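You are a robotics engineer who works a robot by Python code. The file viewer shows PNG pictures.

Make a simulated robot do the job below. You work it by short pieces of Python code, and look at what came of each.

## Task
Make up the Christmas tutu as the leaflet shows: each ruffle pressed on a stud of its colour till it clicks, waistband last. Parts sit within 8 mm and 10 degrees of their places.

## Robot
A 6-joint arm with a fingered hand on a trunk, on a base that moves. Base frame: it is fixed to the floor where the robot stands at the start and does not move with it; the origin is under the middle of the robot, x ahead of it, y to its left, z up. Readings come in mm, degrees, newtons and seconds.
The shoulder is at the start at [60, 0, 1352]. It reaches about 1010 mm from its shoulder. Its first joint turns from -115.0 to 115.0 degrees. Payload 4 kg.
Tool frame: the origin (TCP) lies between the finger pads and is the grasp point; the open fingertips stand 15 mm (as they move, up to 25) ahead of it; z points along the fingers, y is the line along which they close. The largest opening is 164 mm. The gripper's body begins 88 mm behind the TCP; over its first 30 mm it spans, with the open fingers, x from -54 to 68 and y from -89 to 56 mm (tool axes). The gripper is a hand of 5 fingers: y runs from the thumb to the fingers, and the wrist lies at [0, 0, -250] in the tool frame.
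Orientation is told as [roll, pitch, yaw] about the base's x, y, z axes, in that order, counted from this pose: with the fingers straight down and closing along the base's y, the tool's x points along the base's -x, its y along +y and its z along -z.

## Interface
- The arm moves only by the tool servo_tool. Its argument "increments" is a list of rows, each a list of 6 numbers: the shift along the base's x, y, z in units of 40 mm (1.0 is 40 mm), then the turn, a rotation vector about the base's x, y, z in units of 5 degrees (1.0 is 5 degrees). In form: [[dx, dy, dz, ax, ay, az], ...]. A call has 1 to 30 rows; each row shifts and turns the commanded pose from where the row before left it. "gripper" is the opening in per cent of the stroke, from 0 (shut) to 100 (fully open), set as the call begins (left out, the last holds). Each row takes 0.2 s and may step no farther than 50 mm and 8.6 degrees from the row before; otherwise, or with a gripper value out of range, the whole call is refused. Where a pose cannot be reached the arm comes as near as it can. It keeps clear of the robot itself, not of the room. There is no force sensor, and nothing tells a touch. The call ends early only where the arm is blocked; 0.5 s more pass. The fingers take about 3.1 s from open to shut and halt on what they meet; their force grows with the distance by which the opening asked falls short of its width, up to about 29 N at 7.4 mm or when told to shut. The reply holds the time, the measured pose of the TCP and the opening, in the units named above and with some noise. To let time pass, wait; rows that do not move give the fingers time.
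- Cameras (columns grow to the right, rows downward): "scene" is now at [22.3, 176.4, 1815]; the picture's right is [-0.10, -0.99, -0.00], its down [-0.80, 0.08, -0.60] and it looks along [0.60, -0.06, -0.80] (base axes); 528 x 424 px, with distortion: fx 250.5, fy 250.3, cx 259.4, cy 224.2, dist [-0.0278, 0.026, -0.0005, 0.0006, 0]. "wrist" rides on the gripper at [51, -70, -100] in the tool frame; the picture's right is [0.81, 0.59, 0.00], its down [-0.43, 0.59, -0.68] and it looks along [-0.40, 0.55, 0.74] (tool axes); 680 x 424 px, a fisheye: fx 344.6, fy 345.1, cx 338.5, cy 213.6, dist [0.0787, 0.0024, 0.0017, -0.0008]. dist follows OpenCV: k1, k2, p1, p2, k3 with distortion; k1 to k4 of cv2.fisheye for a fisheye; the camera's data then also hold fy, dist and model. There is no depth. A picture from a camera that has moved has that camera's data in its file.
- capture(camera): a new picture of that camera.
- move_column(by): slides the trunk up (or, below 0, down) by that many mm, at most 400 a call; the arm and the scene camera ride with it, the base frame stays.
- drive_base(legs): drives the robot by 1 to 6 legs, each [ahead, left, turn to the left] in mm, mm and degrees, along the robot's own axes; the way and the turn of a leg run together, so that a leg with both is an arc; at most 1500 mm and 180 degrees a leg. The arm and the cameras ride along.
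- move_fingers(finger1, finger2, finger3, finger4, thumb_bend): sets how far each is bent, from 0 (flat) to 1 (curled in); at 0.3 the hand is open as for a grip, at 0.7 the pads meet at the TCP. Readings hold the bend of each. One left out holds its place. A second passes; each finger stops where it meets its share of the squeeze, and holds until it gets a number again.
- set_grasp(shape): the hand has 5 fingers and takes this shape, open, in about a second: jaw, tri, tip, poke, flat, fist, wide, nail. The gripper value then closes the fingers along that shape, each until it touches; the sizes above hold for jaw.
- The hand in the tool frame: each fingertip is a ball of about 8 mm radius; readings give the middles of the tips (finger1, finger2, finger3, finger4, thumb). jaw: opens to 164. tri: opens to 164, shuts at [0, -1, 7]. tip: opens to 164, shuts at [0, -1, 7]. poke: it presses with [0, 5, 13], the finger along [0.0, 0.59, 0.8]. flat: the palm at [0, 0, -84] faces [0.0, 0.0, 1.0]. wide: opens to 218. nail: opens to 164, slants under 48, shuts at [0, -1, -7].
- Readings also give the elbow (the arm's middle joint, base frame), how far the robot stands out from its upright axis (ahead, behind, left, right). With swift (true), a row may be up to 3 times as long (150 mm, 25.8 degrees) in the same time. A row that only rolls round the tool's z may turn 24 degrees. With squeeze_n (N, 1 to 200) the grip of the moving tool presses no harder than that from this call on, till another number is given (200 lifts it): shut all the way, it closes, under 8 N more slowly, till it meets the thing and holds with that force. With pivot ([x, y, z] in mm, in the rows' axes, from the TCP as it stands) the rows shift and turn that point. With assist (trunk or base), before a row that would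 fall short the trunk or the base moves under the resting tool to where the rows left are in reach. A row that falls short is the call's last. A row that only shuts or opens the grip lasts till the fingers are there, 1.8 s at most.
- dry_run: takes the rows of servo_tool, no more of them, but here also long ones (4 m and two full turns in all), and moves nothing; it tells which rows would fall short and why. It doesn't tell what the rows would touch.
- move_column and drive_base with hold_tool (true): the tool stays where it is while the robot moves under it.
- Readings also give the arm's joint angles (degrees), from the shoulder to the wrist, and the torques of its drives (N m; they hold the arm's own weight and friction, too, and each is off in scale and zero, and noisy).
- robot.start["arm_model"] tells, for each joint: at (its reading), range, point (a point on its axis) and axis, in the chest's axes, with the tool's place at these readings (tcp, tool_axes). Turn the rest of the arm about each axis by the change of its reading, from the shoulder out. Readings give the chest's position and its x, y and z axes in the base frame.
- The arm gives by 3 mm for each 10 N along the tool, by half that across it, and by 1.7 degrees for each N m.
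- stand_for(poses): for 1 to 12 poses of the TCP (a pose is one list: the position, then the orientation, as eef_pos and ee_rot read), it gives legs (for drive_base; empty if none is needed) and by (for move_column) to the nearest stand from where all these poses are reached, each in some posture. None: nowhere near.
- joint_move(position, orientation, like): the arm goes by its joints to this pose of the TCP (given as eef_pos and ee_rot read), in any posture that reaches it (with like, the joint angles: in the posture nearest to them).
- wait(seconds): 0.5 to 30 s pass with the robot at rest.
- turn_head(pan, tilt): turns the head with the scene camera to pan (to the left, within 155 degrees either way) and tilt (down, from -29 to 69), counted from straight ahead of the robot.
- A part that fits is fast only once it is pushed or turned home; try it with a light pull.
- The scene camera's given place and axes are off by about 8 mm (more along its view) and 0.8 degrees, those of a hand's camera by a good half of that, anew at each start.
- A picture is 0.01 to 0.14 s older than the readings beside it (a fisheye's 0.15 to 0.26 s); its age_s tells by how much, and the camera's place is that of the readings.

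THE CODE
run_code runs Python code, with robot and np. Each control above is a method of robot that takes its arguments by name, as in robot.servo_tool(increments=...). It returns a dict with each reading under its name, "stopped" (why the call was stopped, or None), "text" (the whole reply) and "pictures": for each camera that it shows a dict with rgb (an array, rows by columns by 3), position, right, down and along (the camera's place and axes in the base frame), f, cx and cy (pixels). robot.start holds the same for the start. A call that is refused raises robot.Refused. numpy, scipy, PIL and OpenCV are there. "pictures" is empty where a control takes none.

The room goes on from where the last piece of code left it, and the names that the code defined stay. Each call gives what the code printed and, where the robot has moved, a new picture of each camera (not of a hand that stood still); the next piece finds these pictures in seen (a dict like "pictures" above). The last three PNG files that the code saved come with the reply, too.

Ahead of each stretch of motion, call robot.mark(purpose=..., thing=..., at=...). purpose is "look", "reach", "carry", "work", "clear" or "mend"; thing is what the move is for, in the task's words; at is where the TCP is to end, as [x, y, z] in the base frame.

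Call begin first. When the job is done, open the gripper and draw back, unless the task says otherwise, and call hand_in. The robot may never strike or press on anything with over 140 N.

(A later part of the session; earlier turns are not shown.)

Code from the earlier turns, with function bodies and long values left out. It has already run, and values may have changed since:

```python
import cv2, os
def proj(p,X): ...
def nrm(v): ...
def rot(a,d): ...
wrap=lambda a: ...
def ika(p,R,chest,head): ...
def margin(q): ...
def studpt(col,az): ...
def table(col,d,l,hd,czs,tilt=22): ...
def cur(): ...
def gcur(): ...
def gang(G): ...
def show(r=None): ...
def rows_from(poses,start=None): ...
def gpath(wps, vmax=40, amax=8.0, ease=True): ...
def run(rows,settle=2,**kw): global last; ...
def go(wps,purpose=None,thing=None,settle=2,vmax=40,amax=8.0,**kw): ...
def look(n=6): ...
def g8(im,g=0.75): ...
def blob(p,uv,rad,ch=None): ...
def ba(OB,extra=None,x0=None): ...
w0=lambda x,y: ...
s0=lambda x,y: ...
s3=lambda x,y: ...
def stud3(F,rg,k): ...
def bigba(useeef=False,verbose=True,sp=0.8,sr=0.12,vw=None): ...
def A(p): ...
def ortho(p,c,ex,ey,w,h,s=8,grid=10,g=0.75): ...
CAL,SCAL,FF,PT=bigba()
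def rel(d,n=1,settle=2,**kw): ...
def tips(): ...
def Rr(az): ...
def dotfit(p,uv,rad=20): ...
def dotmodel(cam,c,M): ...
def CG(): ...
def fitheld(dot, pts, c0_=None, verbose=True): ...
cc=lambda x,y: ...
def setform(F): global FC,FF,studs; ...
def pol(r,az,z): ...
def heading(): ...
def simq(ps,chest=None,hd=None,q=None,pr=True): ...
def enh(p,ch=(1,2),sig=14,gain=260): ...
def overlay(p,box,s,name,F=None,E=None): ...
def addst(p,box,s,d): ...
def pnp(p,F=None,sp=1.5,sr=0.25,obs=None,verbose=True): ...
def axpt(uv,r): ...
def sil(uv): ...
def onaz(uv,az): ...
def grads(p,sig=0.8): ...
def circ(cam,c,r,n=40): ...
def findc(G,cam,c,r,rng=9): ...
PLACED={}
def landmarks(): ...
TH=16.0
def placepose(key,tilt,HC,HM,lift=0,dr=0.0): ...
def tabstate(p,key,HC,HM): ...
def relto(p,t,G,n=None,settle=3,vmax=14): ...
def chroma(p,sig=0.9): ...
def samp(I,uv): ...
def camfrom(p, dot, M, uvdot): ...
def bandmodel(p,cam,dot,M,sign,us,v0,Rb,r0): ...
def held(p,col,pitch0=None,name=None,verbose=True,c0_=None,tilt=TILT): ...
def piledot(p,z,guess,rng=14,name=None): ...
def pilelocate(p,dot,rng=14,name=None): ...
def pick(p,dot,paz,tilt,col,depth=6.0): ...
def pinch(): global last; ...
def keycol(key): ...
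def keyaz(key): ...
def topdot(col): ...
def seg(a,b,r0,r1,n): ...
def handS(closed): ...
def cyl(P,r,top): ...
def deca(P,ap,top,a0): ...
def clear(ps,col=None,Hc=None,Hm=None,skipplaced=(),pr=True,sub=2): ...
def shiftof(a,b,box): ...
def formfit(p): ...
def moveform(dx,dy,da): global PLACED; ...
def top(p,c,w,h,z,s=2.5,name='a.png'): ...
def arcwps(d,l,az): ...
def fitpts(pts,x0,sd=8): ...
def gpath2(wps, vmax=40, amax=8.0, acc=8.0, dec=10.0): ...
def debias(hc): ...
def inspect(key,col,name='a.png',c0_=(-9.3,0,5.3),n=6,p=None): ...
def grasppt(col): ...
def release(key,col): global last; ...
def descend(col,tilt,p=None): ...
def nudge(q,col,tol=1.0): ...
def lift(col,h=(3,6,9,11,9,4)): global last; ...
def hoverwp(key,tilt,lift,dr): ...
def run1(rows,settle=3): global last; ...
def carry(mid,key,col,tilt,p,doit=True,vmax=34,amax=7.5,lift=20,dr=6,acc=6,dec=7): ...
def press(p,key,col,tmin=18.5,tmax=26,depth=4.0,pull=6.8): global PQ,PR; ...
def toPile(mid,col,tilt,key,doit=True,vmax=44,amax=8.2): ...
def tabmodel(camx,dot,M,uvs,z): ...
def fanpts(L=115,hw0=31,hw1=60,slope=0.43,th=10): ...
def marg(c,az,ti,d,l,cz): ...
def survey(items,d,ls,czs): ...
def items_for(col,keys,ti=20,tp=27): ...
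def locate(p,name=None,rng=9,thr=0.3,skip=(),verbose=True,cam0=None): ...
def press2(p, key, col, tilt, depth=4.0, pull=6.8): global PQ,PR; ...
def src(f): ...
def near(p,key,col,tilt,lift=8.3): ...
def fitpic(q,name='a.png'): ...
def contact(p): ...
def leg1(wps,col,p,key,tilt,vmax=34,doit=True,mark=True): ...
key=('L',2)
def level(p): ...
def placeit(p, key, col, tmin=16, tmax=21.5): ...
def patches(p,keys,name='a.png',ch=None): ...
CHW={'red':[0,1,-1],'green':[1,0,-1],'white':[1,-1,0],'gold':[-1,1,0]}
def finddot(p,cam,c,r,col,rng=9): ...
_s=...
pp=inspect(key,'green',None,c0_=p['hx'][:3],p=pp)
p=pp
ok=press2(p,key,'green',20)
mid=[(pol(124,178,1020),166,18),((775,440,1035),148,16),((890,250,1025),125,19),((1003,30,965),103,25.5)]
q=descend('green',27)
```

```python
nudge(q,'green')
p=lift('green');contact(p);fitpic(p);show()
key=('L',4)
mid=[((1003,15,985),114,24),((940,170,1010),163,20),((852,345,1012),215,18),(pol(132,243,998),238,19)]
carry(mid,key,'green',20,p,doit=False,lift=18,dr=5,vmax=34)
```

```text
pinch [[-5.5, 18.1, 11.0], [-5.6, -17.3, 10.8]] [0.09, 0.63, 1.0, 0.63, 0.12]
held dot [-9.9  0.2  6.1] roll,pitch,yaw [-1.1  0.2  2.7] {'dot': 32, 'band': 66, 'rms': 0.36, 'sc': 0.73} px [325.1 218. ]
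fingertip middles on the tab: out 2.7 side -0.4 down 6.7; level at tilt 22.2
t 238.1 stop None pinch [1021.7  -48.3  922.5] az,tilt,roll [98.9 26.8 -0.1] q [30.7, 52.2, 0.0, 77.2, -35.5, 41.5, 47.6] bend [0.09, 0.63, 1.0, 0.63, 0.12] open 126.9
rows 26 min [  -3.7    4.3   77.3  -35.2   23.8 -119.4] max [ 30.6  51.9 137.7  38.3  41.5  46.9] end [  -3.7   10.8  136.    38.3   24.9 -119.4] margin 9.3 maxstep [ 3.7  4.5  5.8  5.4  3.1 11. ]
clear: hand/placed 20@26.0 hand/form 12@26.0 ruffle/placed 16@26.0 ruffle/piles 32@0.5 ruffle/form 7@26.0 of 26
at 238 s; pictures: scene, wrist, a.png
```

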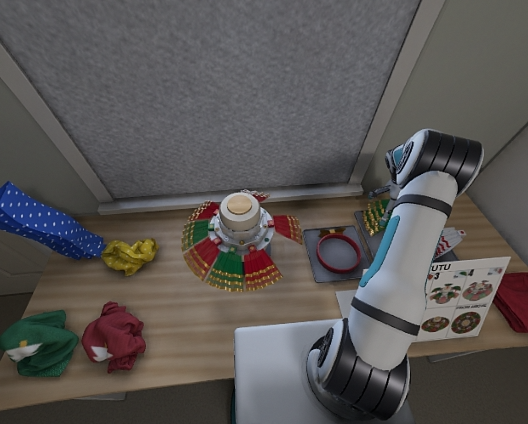

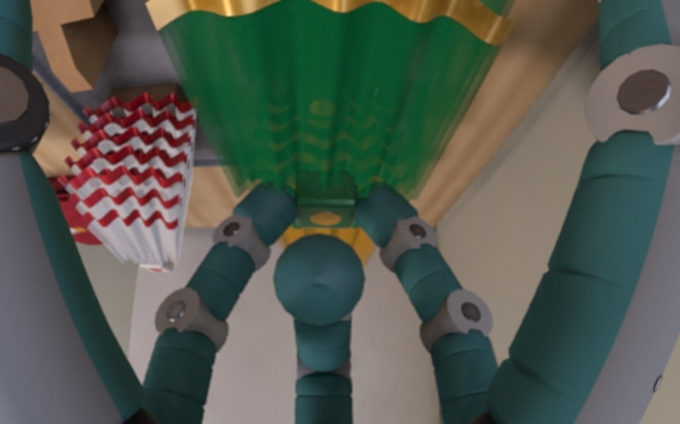

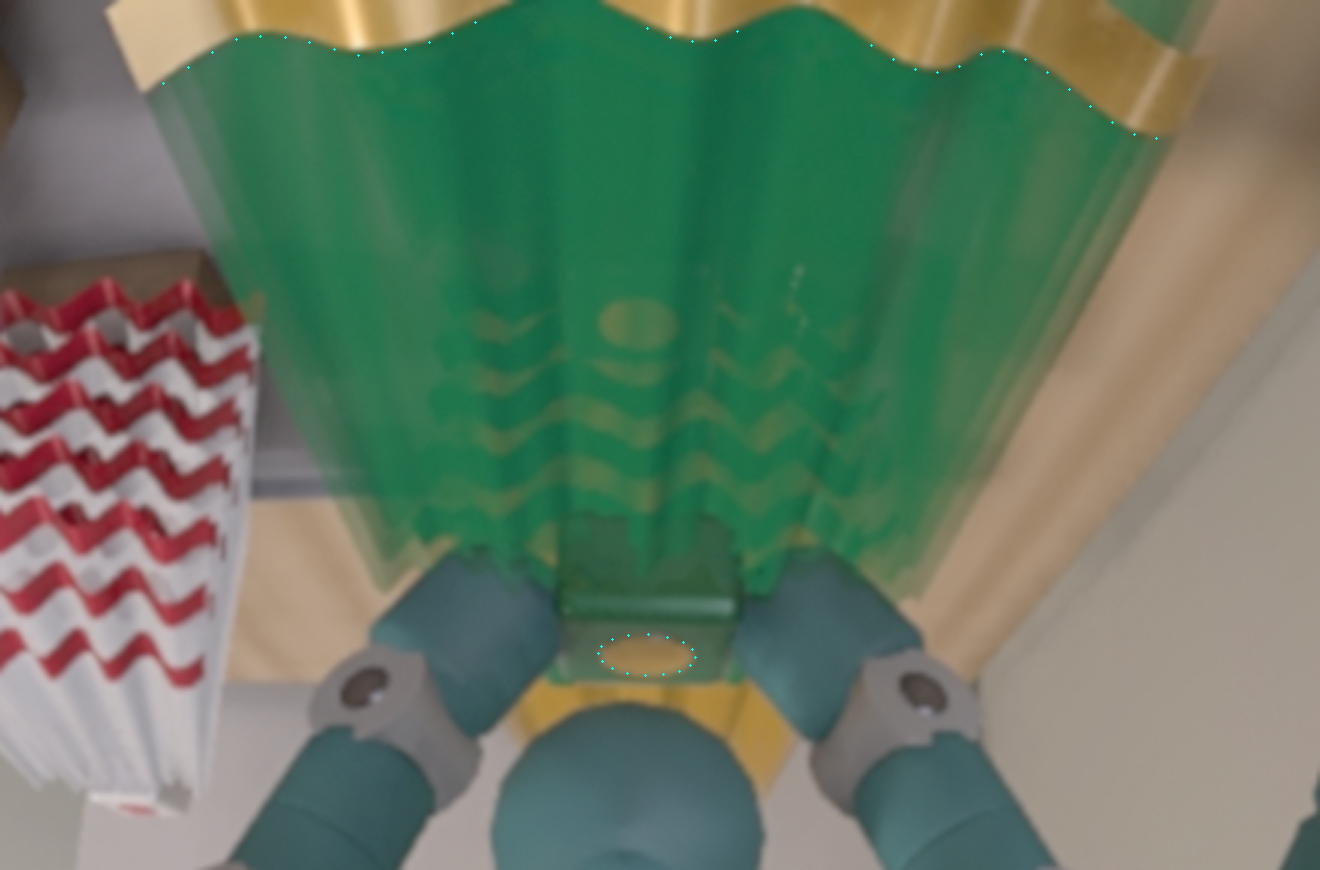

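```python
p=carry(mid,key,'green',20,p,lift=18,dr=5,vmax=34)
p=placeit(p,key,'green');show()
```

```text
rows 26 min [  -3.7    4.3   77.3  -35.2   23.8 -119.4] max [ 30.6  51.9 137.7  38.3  41.5  46.9] end [  -3.7   10.8  136.    38.3   24.9 -119.4] margin 9.3 maxstep [ 3.7  4.5  5.8  5.4  3.1 11. ]
clear: hand/placed 20@26.0 hand/form 12@26.0 ruffle/placed 16@26.0 ruffle/piles 32@0.5 ruffle/form 7@26.0 of 26
t 244.7 stop None pinch [804.7 473.9 972.9] az,tilt,roll [-118.5   20.2   -0.1] q [-3.4, 10.4, 0.0, 136.4, 38.9, 24.7, -120.2] bend [0.09, 0.63, 1.0, 0.64, 0.12] open 126.9
loc [0.11, 0.12, 1.66, -0.12, 0.02, 0.11] L2:0.86[0.4, -0.4] L3:0.88[-0.2, 0.1] L5:0.85[0.2, 1.3] L6:0.81[-0.7, -0.2]
held dot [-9.7  0.2  5.7] roll,pitch,yaw [-0.7 -2.8  3.3] {'dot': 32, 'band': 64, 'rms': 0.48, 'sc': 0.8} px [325.  218.3]
tab underside: out 3.4 side 0.5 up 17.9 | middle out 3.6 side 0.4 | roll,pitch,yaw [-0.5 -1.1  3.3]
fingertip middles on the tab: out 2.7 side -0.4 down 6.9; level at tilt 19.2
loc [-0.34, 0.01, 1.16, -0.14, -0.05, 0.17] L2:0.86[0.4, -0.3] L3:0.87[-0.2, 0.1] L5:0.85[0.0, 1.0] L6:0.84[-0.1, -0.3]
held dot [-9.7  0.2  5.7] roll,pitch,yaw [-0.4 -2.9  3.4] {'dot': 32, 'band': 66, 'rms': 0.51, 'sc': 0.79} px [325.1 218.3]
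tab underside: out 0.2 side -1.3 up 8.6 | middle out 0.2 side -1.3 | roll,pitch,yaw [ 0.1 -0.4  0.1]
t 245.8 stop None pinch [808.  478.1 964.2] az,tilt,roll [-115.1   19.3   -0.5] q [-4.0, 12.8, 0.0, 134.9, 38.2, 24.8, -122.6] bend [0.09, 0.63, 1.0, 0.64, 0.12] open 126.9
at 246 s; pictures: scene, wrist, a.png
```

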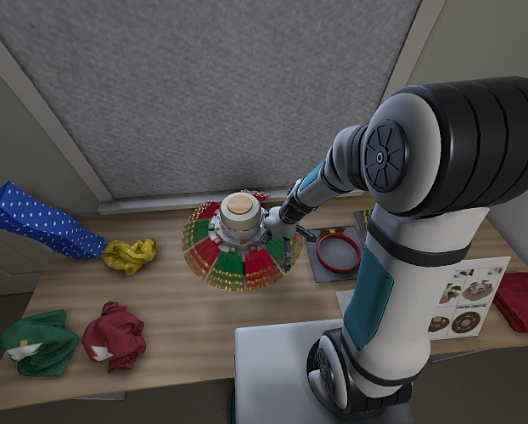

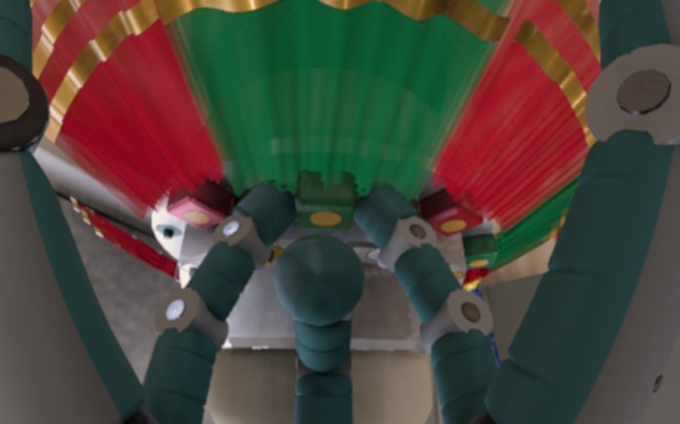

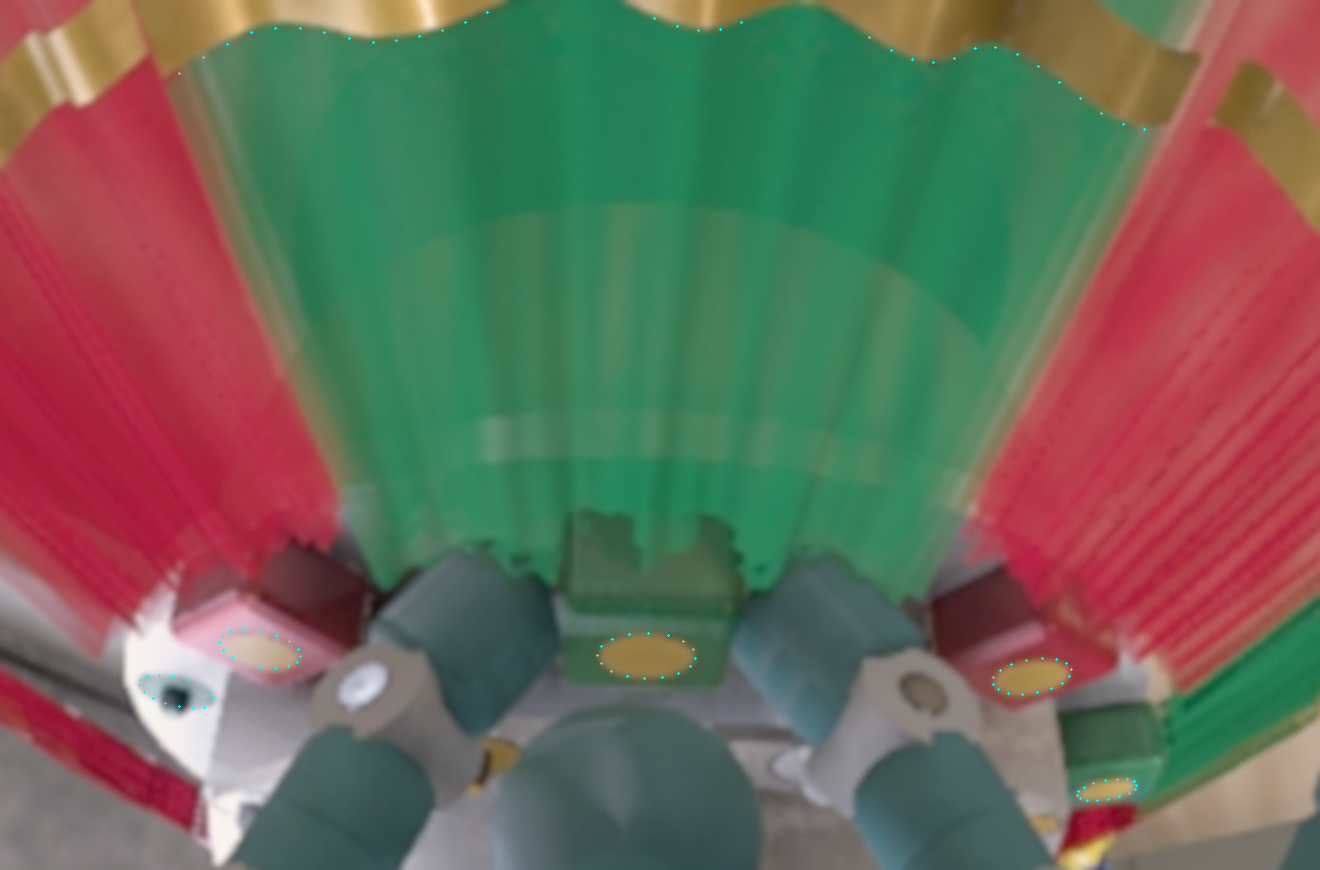

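```python
def lineup(p,key,col,tol=0.9):
    for i in range(2):
        e=(p['b']+p['m'])/2-[-0.45,0,0]
        if np.hypot(*e[:2])<=tol: break
        d=-Rr(keyaz(key))@[e[0],e[1],0];d[2]=-min(0.6,max(0,-p['b'][2]-7.6))
        rel(d,settle=3);p=inspect(key,col,'a.png',c0_=p['hx'][:3])
    return p
def finish(p,key,col):
    p=lineup(p,key,col);e=(p['b']+p['m'])/2-[-0.45,0,0];assert np.hypot(*e[:2])<1.1 and p['lq'][1]>=2
    ok=press2(p,key,col,20);print('CLICKED' if ok else 'NOT CLICKED');show();return ok
ok=finish(p,key,'green')
```

```text
loc [-0.7, -0.2, 0.44, -0.12, -0.07, 0.1] L2:0.85[0.5, -0.2] L3:0.87[-0.2, 0.1] L5:0.85[0.1, 1.1] L6:0.83[-0.1, -0.3]
held dot [-9.7  0.2  5.7] roll,pitch,yaw [-0.4 -3.   3.4] {'dot': 32, 'band': 65, 'rms': 0.5, 'sc': 0.79} px [325.1 218.3]
tab underside: out -0.4 side 0.2 up 7.5 | middle out -0.4 side 0.2 | roll,pitch,yaw [ 0.1 -0.4  0.1]
loc [-1.52, -1.76, 1.63, -0.06, -0.05, 0.06] L2:0.84[0.1, -0.1] L3:0.83[-0.1, 0.0] L5:0.85[0.0, 1.0] L6:0.82[-0.0, -0.3]
held dot [-10.7   0.2   4.7] roll,pitch,yaw [-0.7 -2.2  3.5] {'dot': 32, 'band': 66, 'rms': 0.41, 'sc': 0.77} px [325.1 221.9]
tab underside: out -0.8 side -0.2 up -0.6 | middle out -0.8 side -0.3 | roll,pitch,yaw [-0.2  0.2  0.2]
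pressed: hand sank 9.3 of 11.5 dtorque [ 1.1  2.8  0.6  2.3 -0.2 -0.2  0. ]
loc [-1.41, -1.33, 0.67, -0.12, -0.04, 0.1] L2:0.85[0.1, -0.3] L3:0.85[-0.0, 0.1] L5:0.85[-0.0, 1.1] L6:0.82[-0.0, -0.3]
held dot [-9.4 -0.2  7.1] roll,pitch,yaw [-0.6 -2.3  3.5] {'dot': 32, 'band': 64, 'rms': 0.48, 'sc': 0.78} px [324.1 215.4]
tab underside: out -0.8 side -0.3 up -0.5 | middle out -0.9 side -0.3 | roll,pitch,yaw [-0.1  0.5  0.2]
pulled 6.8: hand rose 2.8, tab rose 0.1 dtorque [-0.3 -2.8  0.6 -1.   0.1  0.1 -0.1]
CLICKED
t 249.5 stop None pinch [807.1 479.  957.7] az,tilt,roll [-115.3   19.    -0.5] q [-4.3, 13.8, 0.0, 135.0, 39.1, 23.9, -123.4] bend [0.09, 0.63, 1.0, 0.63, 0.12] open 126.9
at 250 s; pictures: scene, wrist, a.png, b.png
```

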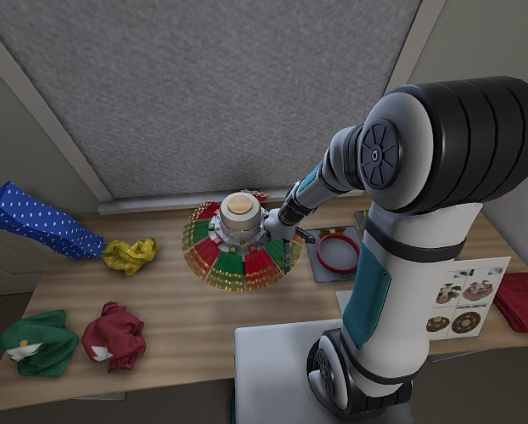

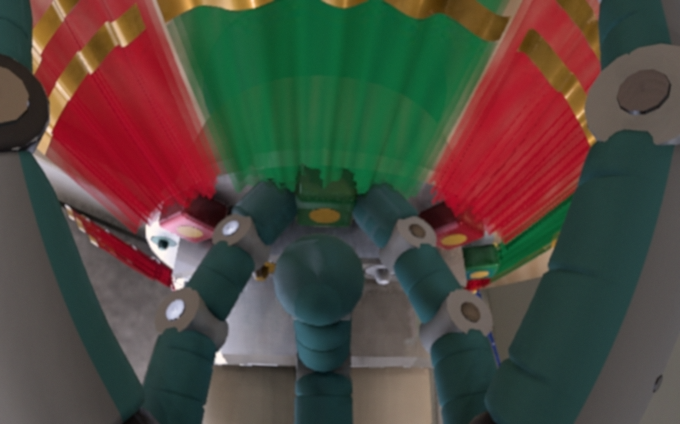

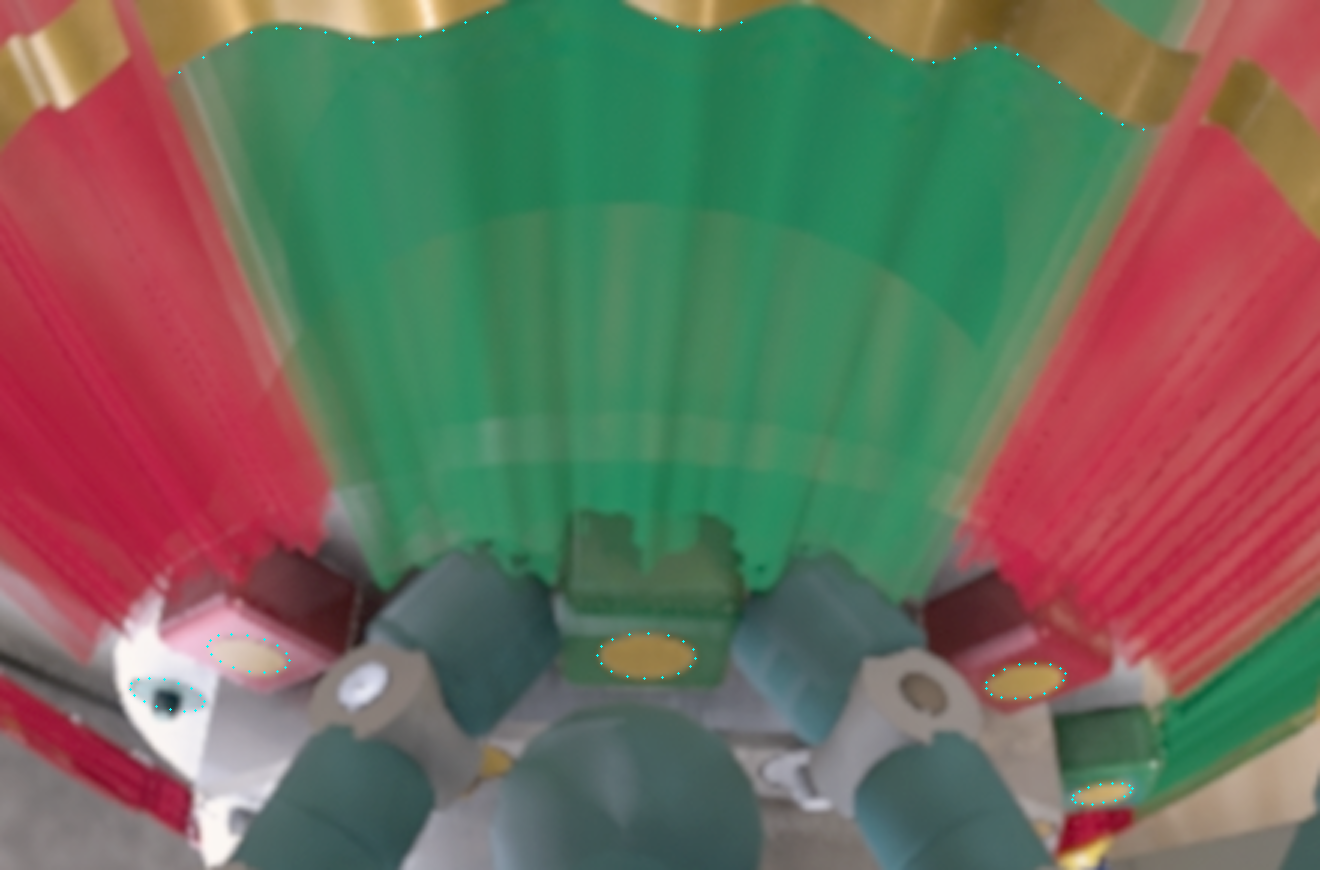

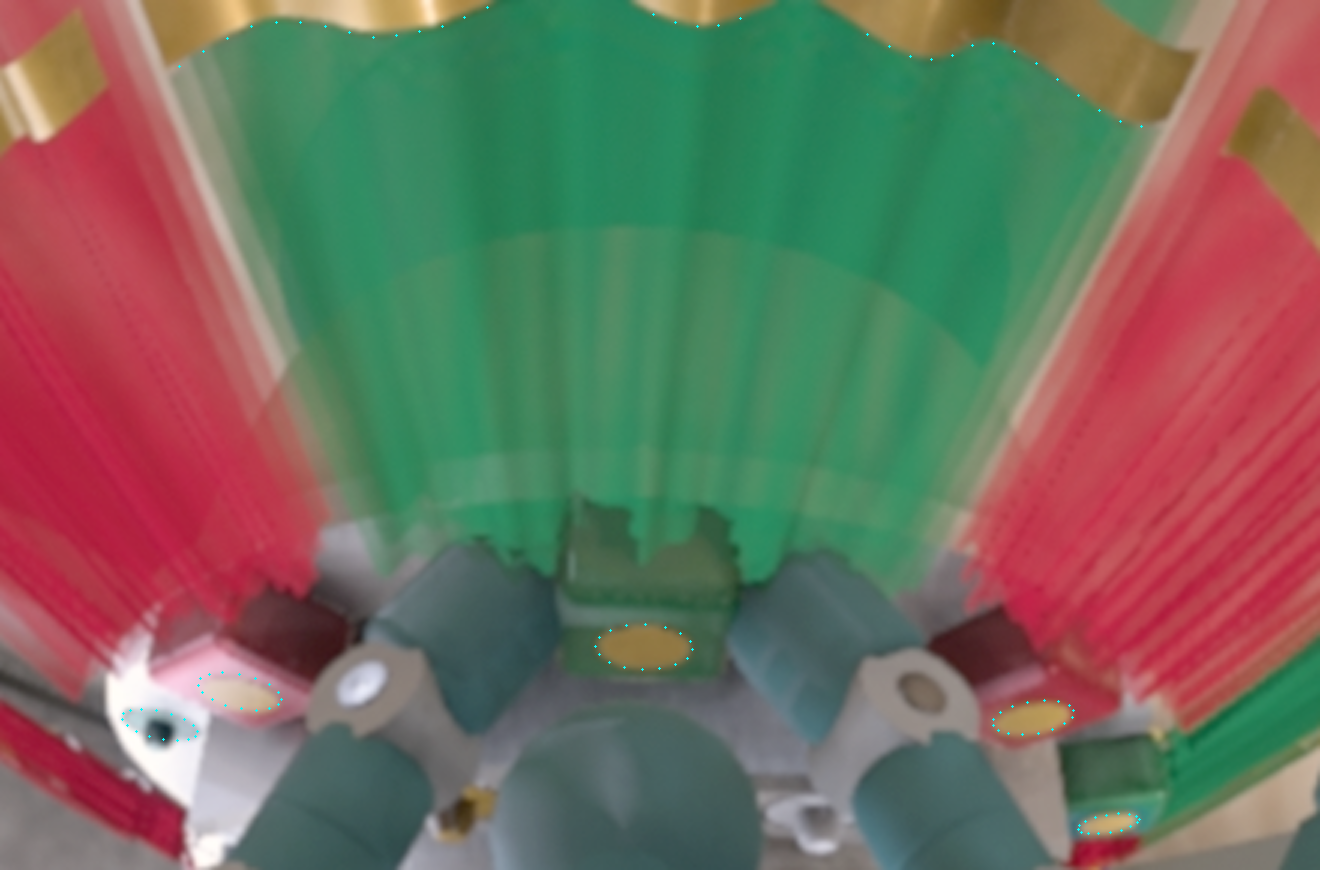

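```python
mid=[(pol(135,247,1012),236,19),((862,330,1015),208,19),((945,160,995),158,22),((1008,5,945),110,26)]
PLACED[key]=stud3(FF,*key)+[0,0,TH-0.5]
toPile(mid,'green',27,key,doit=False,vmax=46)
release(key,'green')
ps=toPile(mid,'green',27,key,vmax=46)
q=descend('green',27);fitpic(q);show()
for cz in (1191,1260,1330,1400):
    print(cz,[(k,[np.round(marg(*hoverwp(('L',k),20,l_,dr),392,256,cz)[1]).tolist() if marg(*hoverwp(('L',k),20,l_,dr),392,256,cz)[1] is not None else None for l_,dr in((0,0),(50,15))]) for k in (6,8)])
```

```text
rows 22 min [  -3.9    3.    75.8  -37.1   19.8 -121.5] max [ 30.9  55.6 137.5  37.4  39.8  49.3] end [ 30.9  55.6  75.8 -37.1  39.8  49.3] margin 9.5 maxstep [ 4.4  6.   7.6  7.9  4.  14.1]
clear: hand/placed 9@0.5 hand/piles 20@22.0 hand/form 3@0.5 of 22
rows 22 min [  -3.7    3.3   75.4  -37.    19.8 -121.9] max [ 30.9  55.8 137.2  37.6  40.   49.3] end [ 30.9  55.8  75.4 -37.   40.   49.3] margin 9.8 maxstep [ 4.4  6.   7.6  7.9  4.  14.1]
clear: hand/placed 9@0.5 hand/piles 20@22.0 hand/form 4@0.5 of 22
t 256.4 stop None pinch [1020.8  -47.8  895. ] az,tilt,roll [99.  27.2  0.1] q [30.7, 54.9, 0.0, 76.8, -37.6, 39.4, 50.2] bend [0.09, 0.6, 1.0, 0.6, 0.12] open 126.9
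pile dot score 0.85 px [321.8 158.6] shift [ 2.1 -0.6  1.4]
held dot [-11.4   0.4   2. ] roll,pitch,yaw [-1.4  3.6  1.2] {'dot': 32, 'band': 66, 'rms': 0.73, 'sc': 0.73} px [325.6 227.9]
pinch point on the tab: out 1.7 side -0.3 down 6.6
t 257.7 stop None pinch [1019.5  -48.8  864.7] az,tilt,roll [99.  27.2  0.1] q [30.8, 58.0, 0.0, 76.1, -39.4, 37.5, 52.4] bend [0.09, 0.6, 1.0, 0.6, 0.12] open 126.9
1191 [(6, [[-2.0, 42.0, 89.0, 19.0, 62.0, -170.0], [-1.0, 39.0, 86.0, 18.0, 68.0, -169.0]]), (8, [[-20.0, 62.0, 52.0, 1.0, 86.0, 147.0], [-20.0, 63.0, 44.0, 1.0, 94.0, 147.0]])]
1260 [(6, [[-2.0, 49.0, 88.0, 20.0, 56.0, -172.0], [-1.0, 45.0, 87.0, 19.0, 61.0, -171.0]]), (8, [[-20.0, 68.0, 51.0, 1.0, 81.0, 147.0], [-20.0, 67.0, 45.0, 1.0, 88.0, 147.0]])]
1330 [(6, [[-2.0, 57.0, 85.0, 22.0, 51.0, -175.0], [-1.0, 52.0, 85.0, 20.0, 56.0, -173.0]]), (8, [[-20.0, 76.0, 46.0, 1.0, 78.0, 146.0], [-20.0, 74.0, 42.0, 1.0, 84.0, 147.0]])]
1400 [(6, [[-2.0, 66.0, 80.0, 23.0, 48.0, -177.0], [-1.0, 61.0, 82.0, 21.0, 51.0, -176.0]]), (8, [[-20.0, 87.0, 36.0, 1.0, 77.0, 146.0], [-20.0, 84.0, 34.0, 1.0, 82.0, 147.0]])]
at 258 s; pictures: scene, wrist, a.png
```

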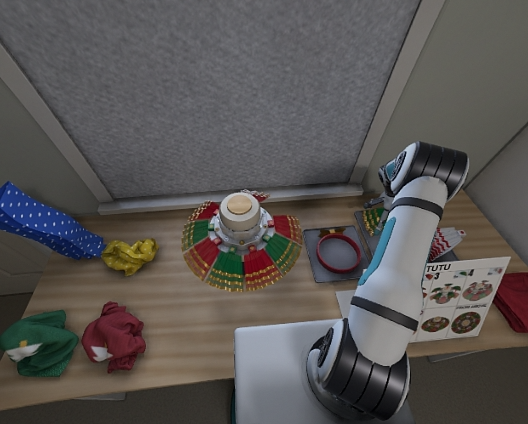

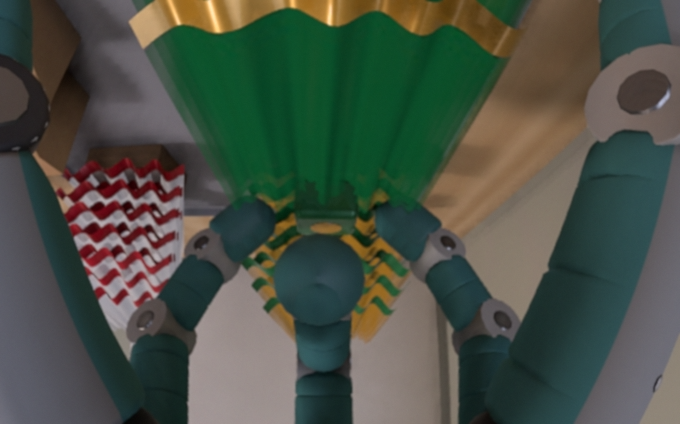

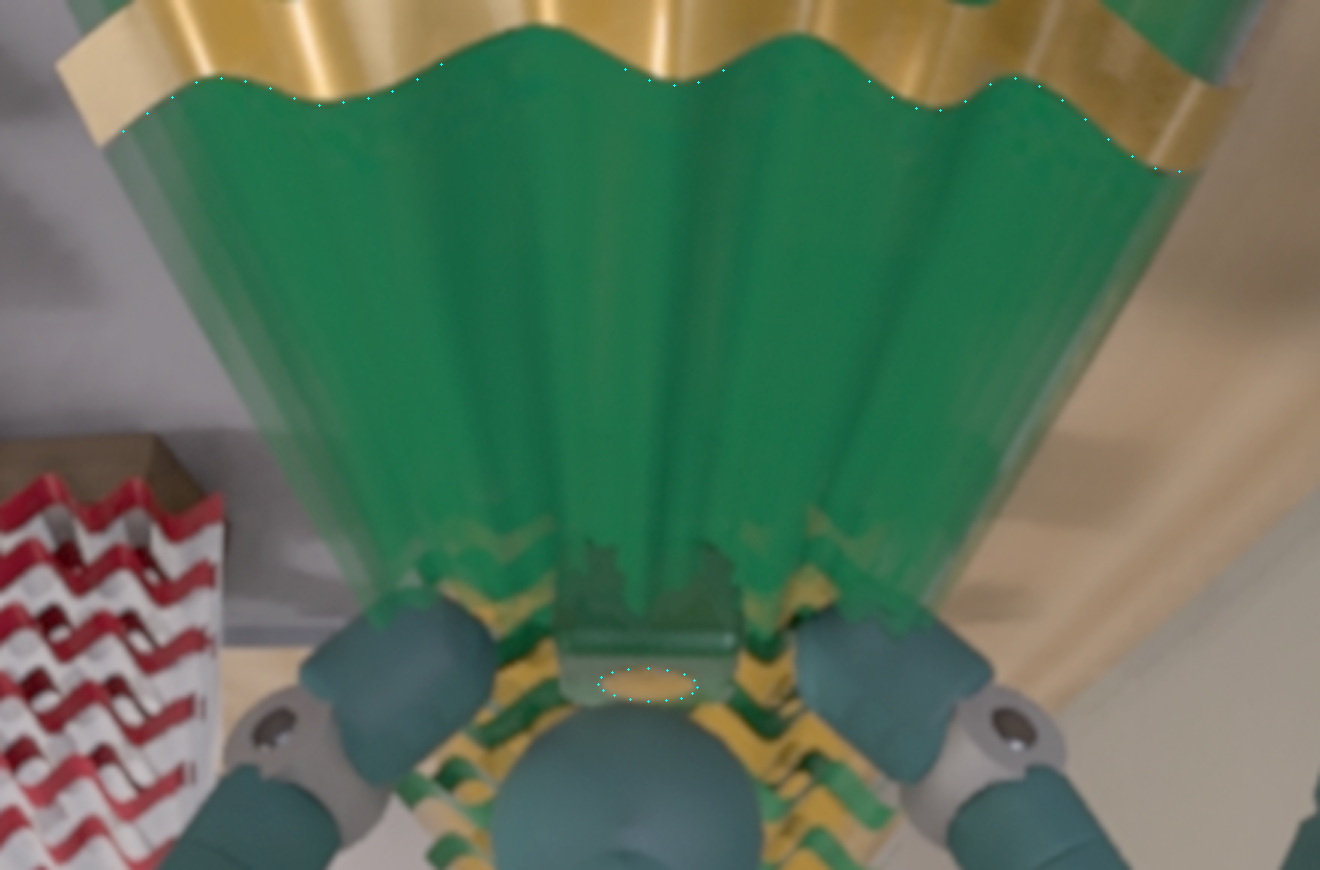

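```python
q['g']=q['g']+[0,0,0.3]
nudge(q,'green')
p=lift('green');contact(p);fitpic(p);show()
key=('L',6)
m1=[((1003,10,970),116,24),((965,130,1000),165,21),((945,230,1008),215,20)]
m2=[((945,330,1010),265,20),(pol(136,305,1000),304,20)]
leg1(m1,'green',p,key,20,doit=False)
```

```text
pinch [[-4.3, 17.5, 11.2], [-4.3, -17.6, 11.2]] [0.09, 0.63, 1.0, 0.63, 0.12]
held dot [-9.8 -0.3  7.3] roll,pitch,yaw [-1.1  0.1  0.3] {'dot': 32, 'band': 66, 'rms': 0.32, 'sc': 0.73} px [323.9 215.8]
fingertip middles on the tab: out 3.2 side 0.1 down 5.6; level at tilt 22.1
t 262.0 stop None pinch [1019.7  -46.9  905.8] az,tilt,roll [99.  27.2  0.1] q [30.7, 53.4, 0.0, 77.6, -37.0, 40.0, 49.5] bend [0.09, 0.63, 1.0, 0.63, 0.12] open 126.9
rows 21 min [  25.3   21.1   77.9  -37.    23.5 -109.3] max [ 30.5  53.3 114.4  27.5  39.9  48.9] end [  25.3   21.7  113.3   27.5   35.7 -109.3] margin 32.6 maxstep [ 0.5  4.4  4.8  6.4  2.9 12.6]
clear: ruffle/piles 29@0.5 of 21
at 262 s; pictures: scene, wrist, a.png
```

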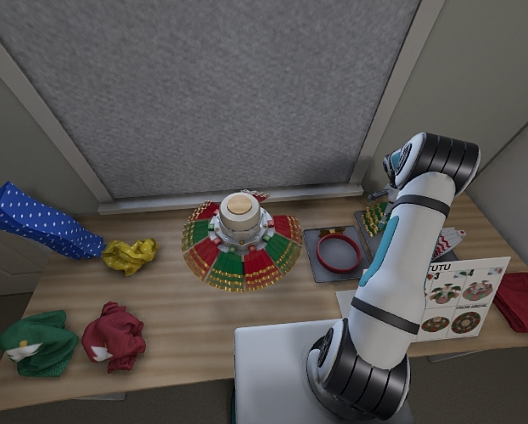

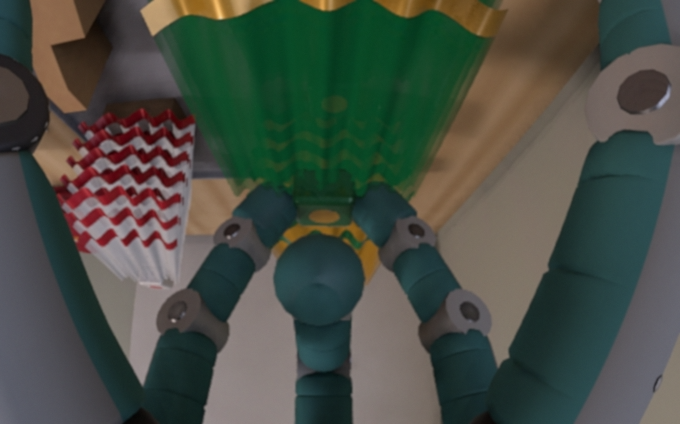

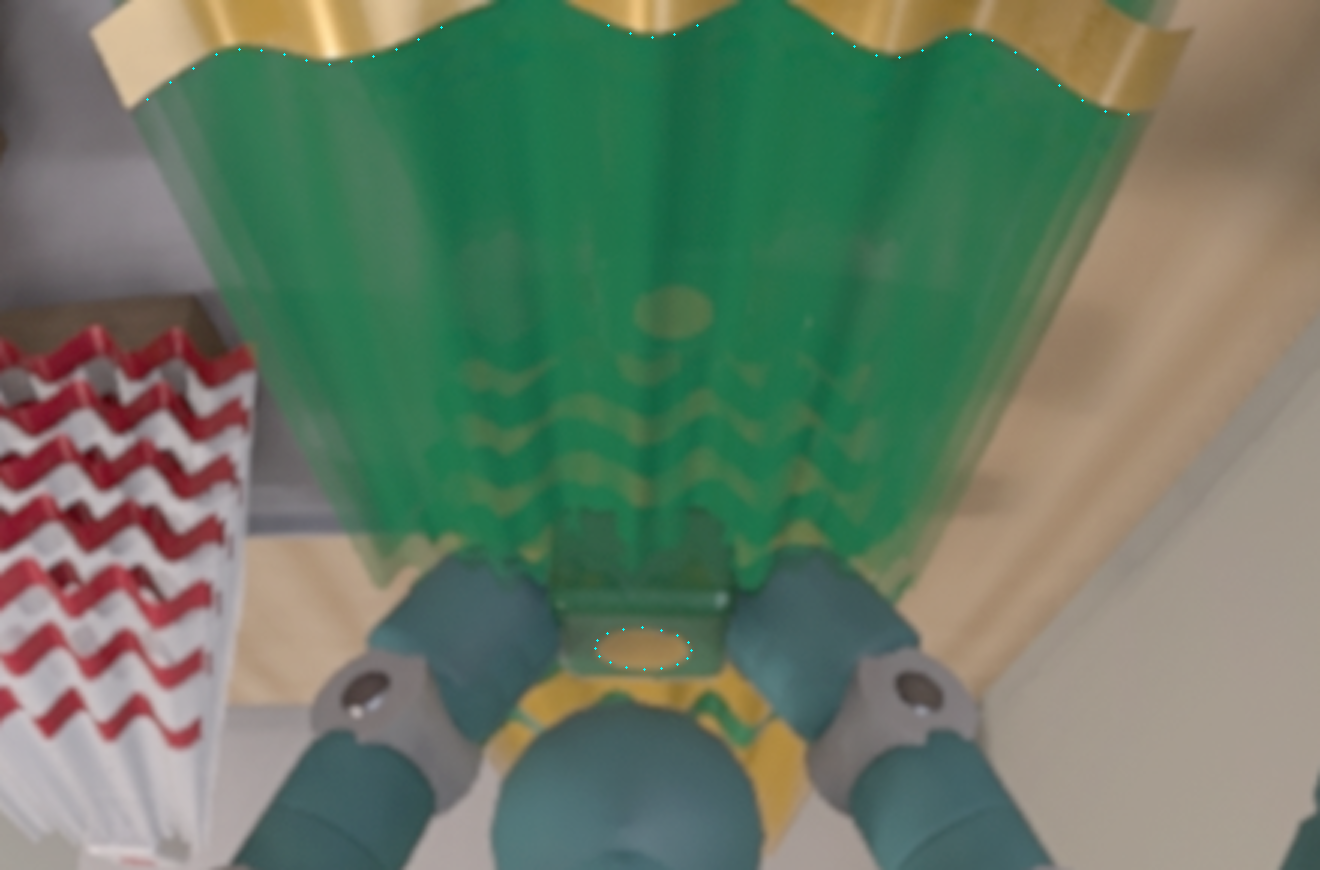

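```python
PG4=p
p1=leg1(m1,'green',p,key,20)
assert p1['hq']['band']>50 and abs(p1['hx'][4]-p['hx'][4])<5
carry(m2,key,'green',20,p1,doit=False,lift=18,dr=5)
p=carry(m2,key,'green',20,p1,lift=18,dr=5)
if p is not None: p=placeit(p,key,'green');show()
```

```text
rows 21 min [  25.3   21.1   77.9  -37.    23.5 -109.3] max [ 30.5  53.3 114.4  27.5  39.9  48.9] end [  25.3   21.7  113.3   27.5   35.7 -109.3] margin 32.6 maxstep [ 0.5  4.4  4.8  6.4  2.9 12.6]
clear: ruffle/piles 29@0.5 of 21
held dot [-9.6 -0.2  6.9] roll,pitch,yaw [-0.8 -2.9  0.4] {'dot': 32, 'band': 66, 'rms': 0.52, 'sc': 0.59} px [324.2 216.1]
fingertip middles on the tab: out 3.1 side 0.1 down 5.7; level at tilt 19.1
rows 19 min [  -1.8   22.1   87.9   18.5   36.6 -169.5] max [  25.3   40.6  112.2   27.6   64.2 -109.3] end [  -1.8   40.6   87.9   18.5   64.2 -169.5] margin 2.5 maxstep [3.  1.9 2.2 1.  2.5 5.4]
clear: hand/placed 20@19.0 hand/form 12@19.0 ruffle/placed 15@19.0 ruffle/form 7@19.0 of 19
rows 19 min [  -1.8   22.1   87.9   18.5   36.6 -169.5] max [  25.3   40.6  112.2   27.6   64.2 -109.3] end [  -1.8   40.6   87.9   18.5   64.2 -169.5] margin 2.5 maxstep [3.  1.9 2.2 1.  2.5 5.4]
clear: hand/placed 20@19.0 hand/form 12@19.0 ruffle/placed 15@19.0 ruffle/form 7@19.0 of 19
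t 272.0 stop None pinch [932.3 490.9 974.3] az,tilt,roll [-46.8  20.5  -0. ] q [-1.6, 39.8, 0.0, 88.9, 19.1, 64.0, -169.7] bend [0.09, 0.63, 1.0, 0.63, 0.12] open 126.9
loc [0.57, -0.1, -0.26, -0.07, -0.18, 0.18] L4:0.83[0.1, -0.1] L5:0.89[0.0, 0.1] L6:0.69[-0.6, -0.1] L7:0.89[0.0, 0.3] L8:0.90[0.2, -0.1]
held dot [-9.9 -0.4  7.2] roll,pitch,yaw [-0.4 -5.1  0.5] {'dot': 32, 'band': 66, 'rms': 0.74, 'sc': 0.81} px [323.6 216.1]
tab underside: out 3.6 side -0.4 up 17.1 | middle out 4.1 side -0.4 | roll,pitch,yaw [-0.4 -3.7  0.9]
fingertip middles on the tab: out 3.7 side 0.3 down 5.4; level at tilt 16.9
loc [0.81, -0.83, 0.98, -0.1, -0.02, 0.23] L4:0.83[0.1, -0.3] L5:0.89[-0.0, 0.1] L7:0.89[-0.1, 0.3] L8:0.90[0.0, -0.2]
held dot [-9.9 -0.4  7.2] roll,pitch,yaw [-0.4 -5.5  0.5] {'dot': 32, 'band': 66, 'rms': 0.78, 'sc': 0.8} px [323.6 216.2]
tab underside: out 0.1 side 0.5 up 9.0 | middle out 0.1 side 0.5 | roll,pitch,yaw [-0.1 -0.2 -0.4]
t 273.1 stop None pinch [929.8 494.6 967. ] az,tilt,roll [-45.7  16.5  -0.3] q [-3.4, 38.5, 0.0, 91.5, 16.3, 59.8, -168.3] bend [0.09, 0.63, 1.0, 0.63, 0.12] open 126.9
at 273 s; pictures: scene, wrist, a.png
```

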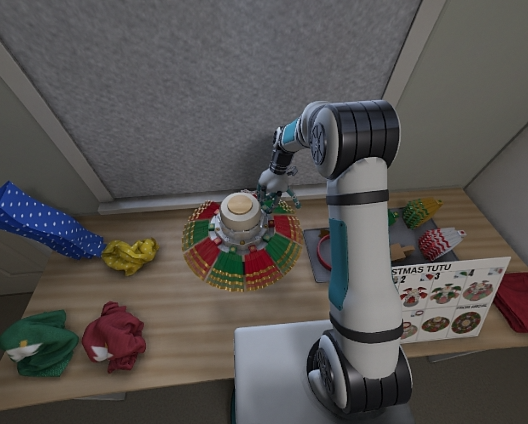

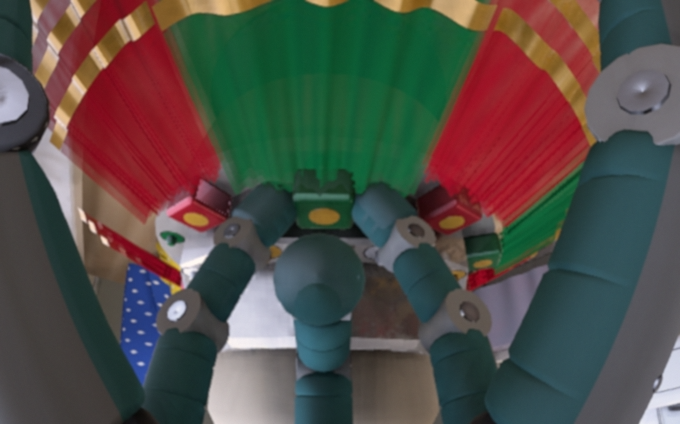

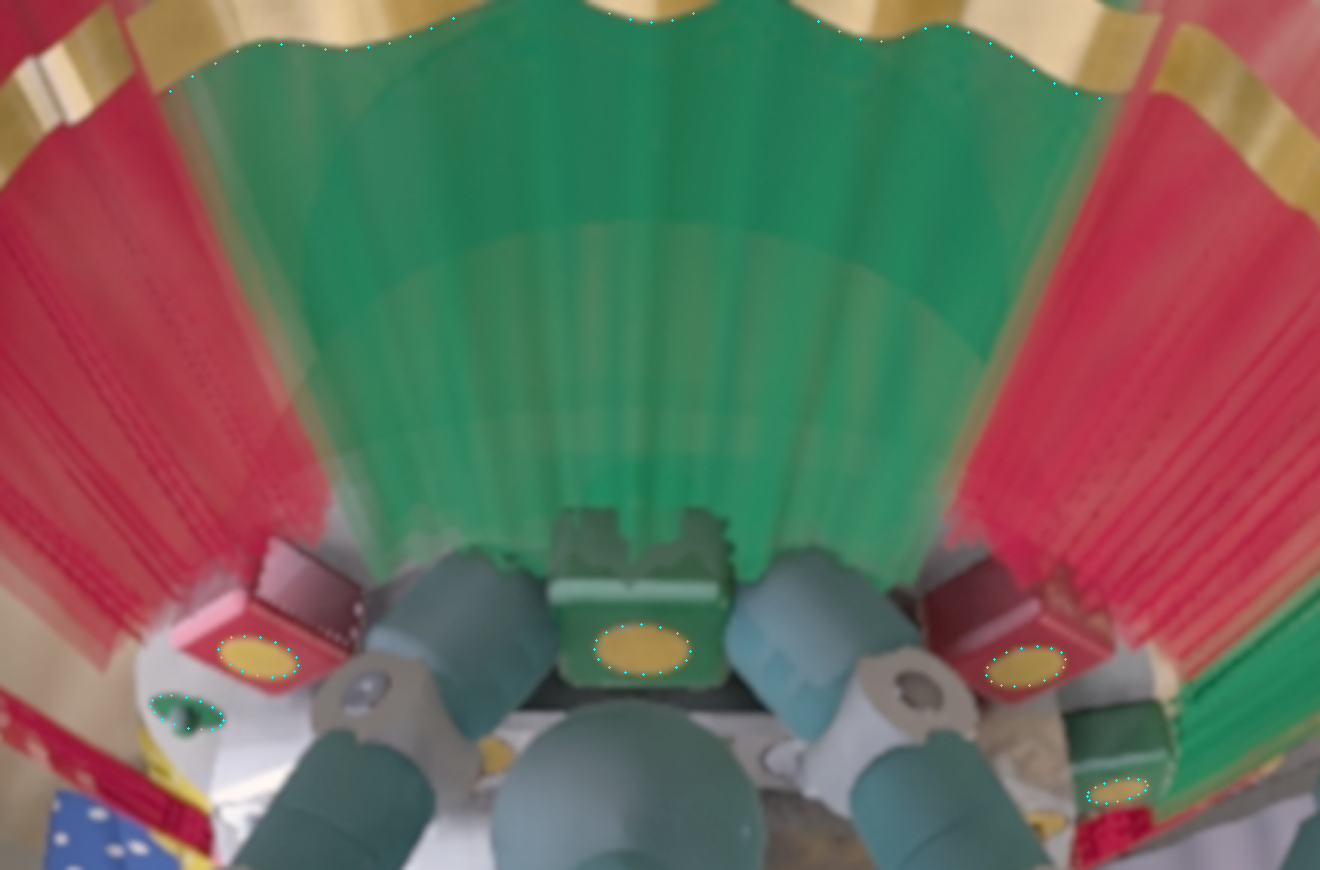

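```python
p['b']=p['b']+[0.25,0,0];p['m']=p['m']+[0.25,0,0]
ok=finish(p,key,'green')
```

```text
loc [0.34, -1.15, 0.1, -0.09, -0.02, 0.17] L4:0.83[0.1, -0.3] L5:0.89[-0.0, 0.1] L7:0.89[-0.1, 0.3] L8:0.90[0.1, -0.2]
held dot [-9.9 -0.4  7.1] roll,pitch,yaw [-0.3 -5.5  0.5] {'dot': 32, 'band': 66, 'rms': 0.78, 'sc': 0.8} px [323.6 216.2]
tab underside: out -0.1 side 0.5 up 8.0 | middle out -0.1 side 0.5 | roll,pitch,yaw [-0.1 -0.2 -0.3]
loc [-0.48, -1.59, 0.93, -0.1, -0.05, 0.13] L4:0.82[0.1, -0.2] L5:0.88[-0.1, 0.1] L7:0.88[-0.1, 0.4] L8:0.90[0.0, -0.3]
held dot [-10.4  -0.3   5.8] roll,pitch,yaw [ 0.2 -4.8  0.5] {'dot': 32, 'band': 66, 'rms': 0.69, 'sc': 0.81} px [323.8 219.4]
tab underside: out -0.9 side -0.5 up -0.8 | middle out -0.9 side -0.4 | roll,pitch,yaw [ 0.6  0.4 -0.3]
pressed: hand sank 10.2 of 12.0 dtorque [-0.3  4.3  0.1  1.4 -0.2 -0.4  0. ]
loc [-0.63, -0.28, 0.07, -0.13, -0.11, 0.2] L4:0.82[0.1, -0.3] L5:0.88[-0.0, 0.1] L7:0.88[-0.2, 0.2] L8:0.90[0.2, -0.2]
held dot [-9.3 -0.3  8.2] roll,pitch,yaw [ 0.4 -4.9  0.6] {'dot': 32, 'band': 65, 'rms': 0.78, 'sc': 0.8} px [323.8 213.4]
tab underside: out -0.9 side -0.3 up -0.8 | middle out -0.9 side -0.2 | roll,pitch,yaw [ 0.7  0.5 -0.2]
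pulled 6.8: hand rose 2.6, tab rose 0.0 dtorque [ 0.4 -3.3 -0.3 -1.2  0.3  0.2 -0. ]
CLICKED
t 276.8 stop None pinch [929.2 495.2 959.1] az,tilt,roll [-45.7  16.5  -0.3] q [-3.5, 39.2, 0.0, 91.7, 16.4, 58.9, -168.4] bend [0.09, 0.63, 1.0, 0.63, 0.12] open 126.9
at 277 s; pictures: scene, wrist, a.png, b.png
```

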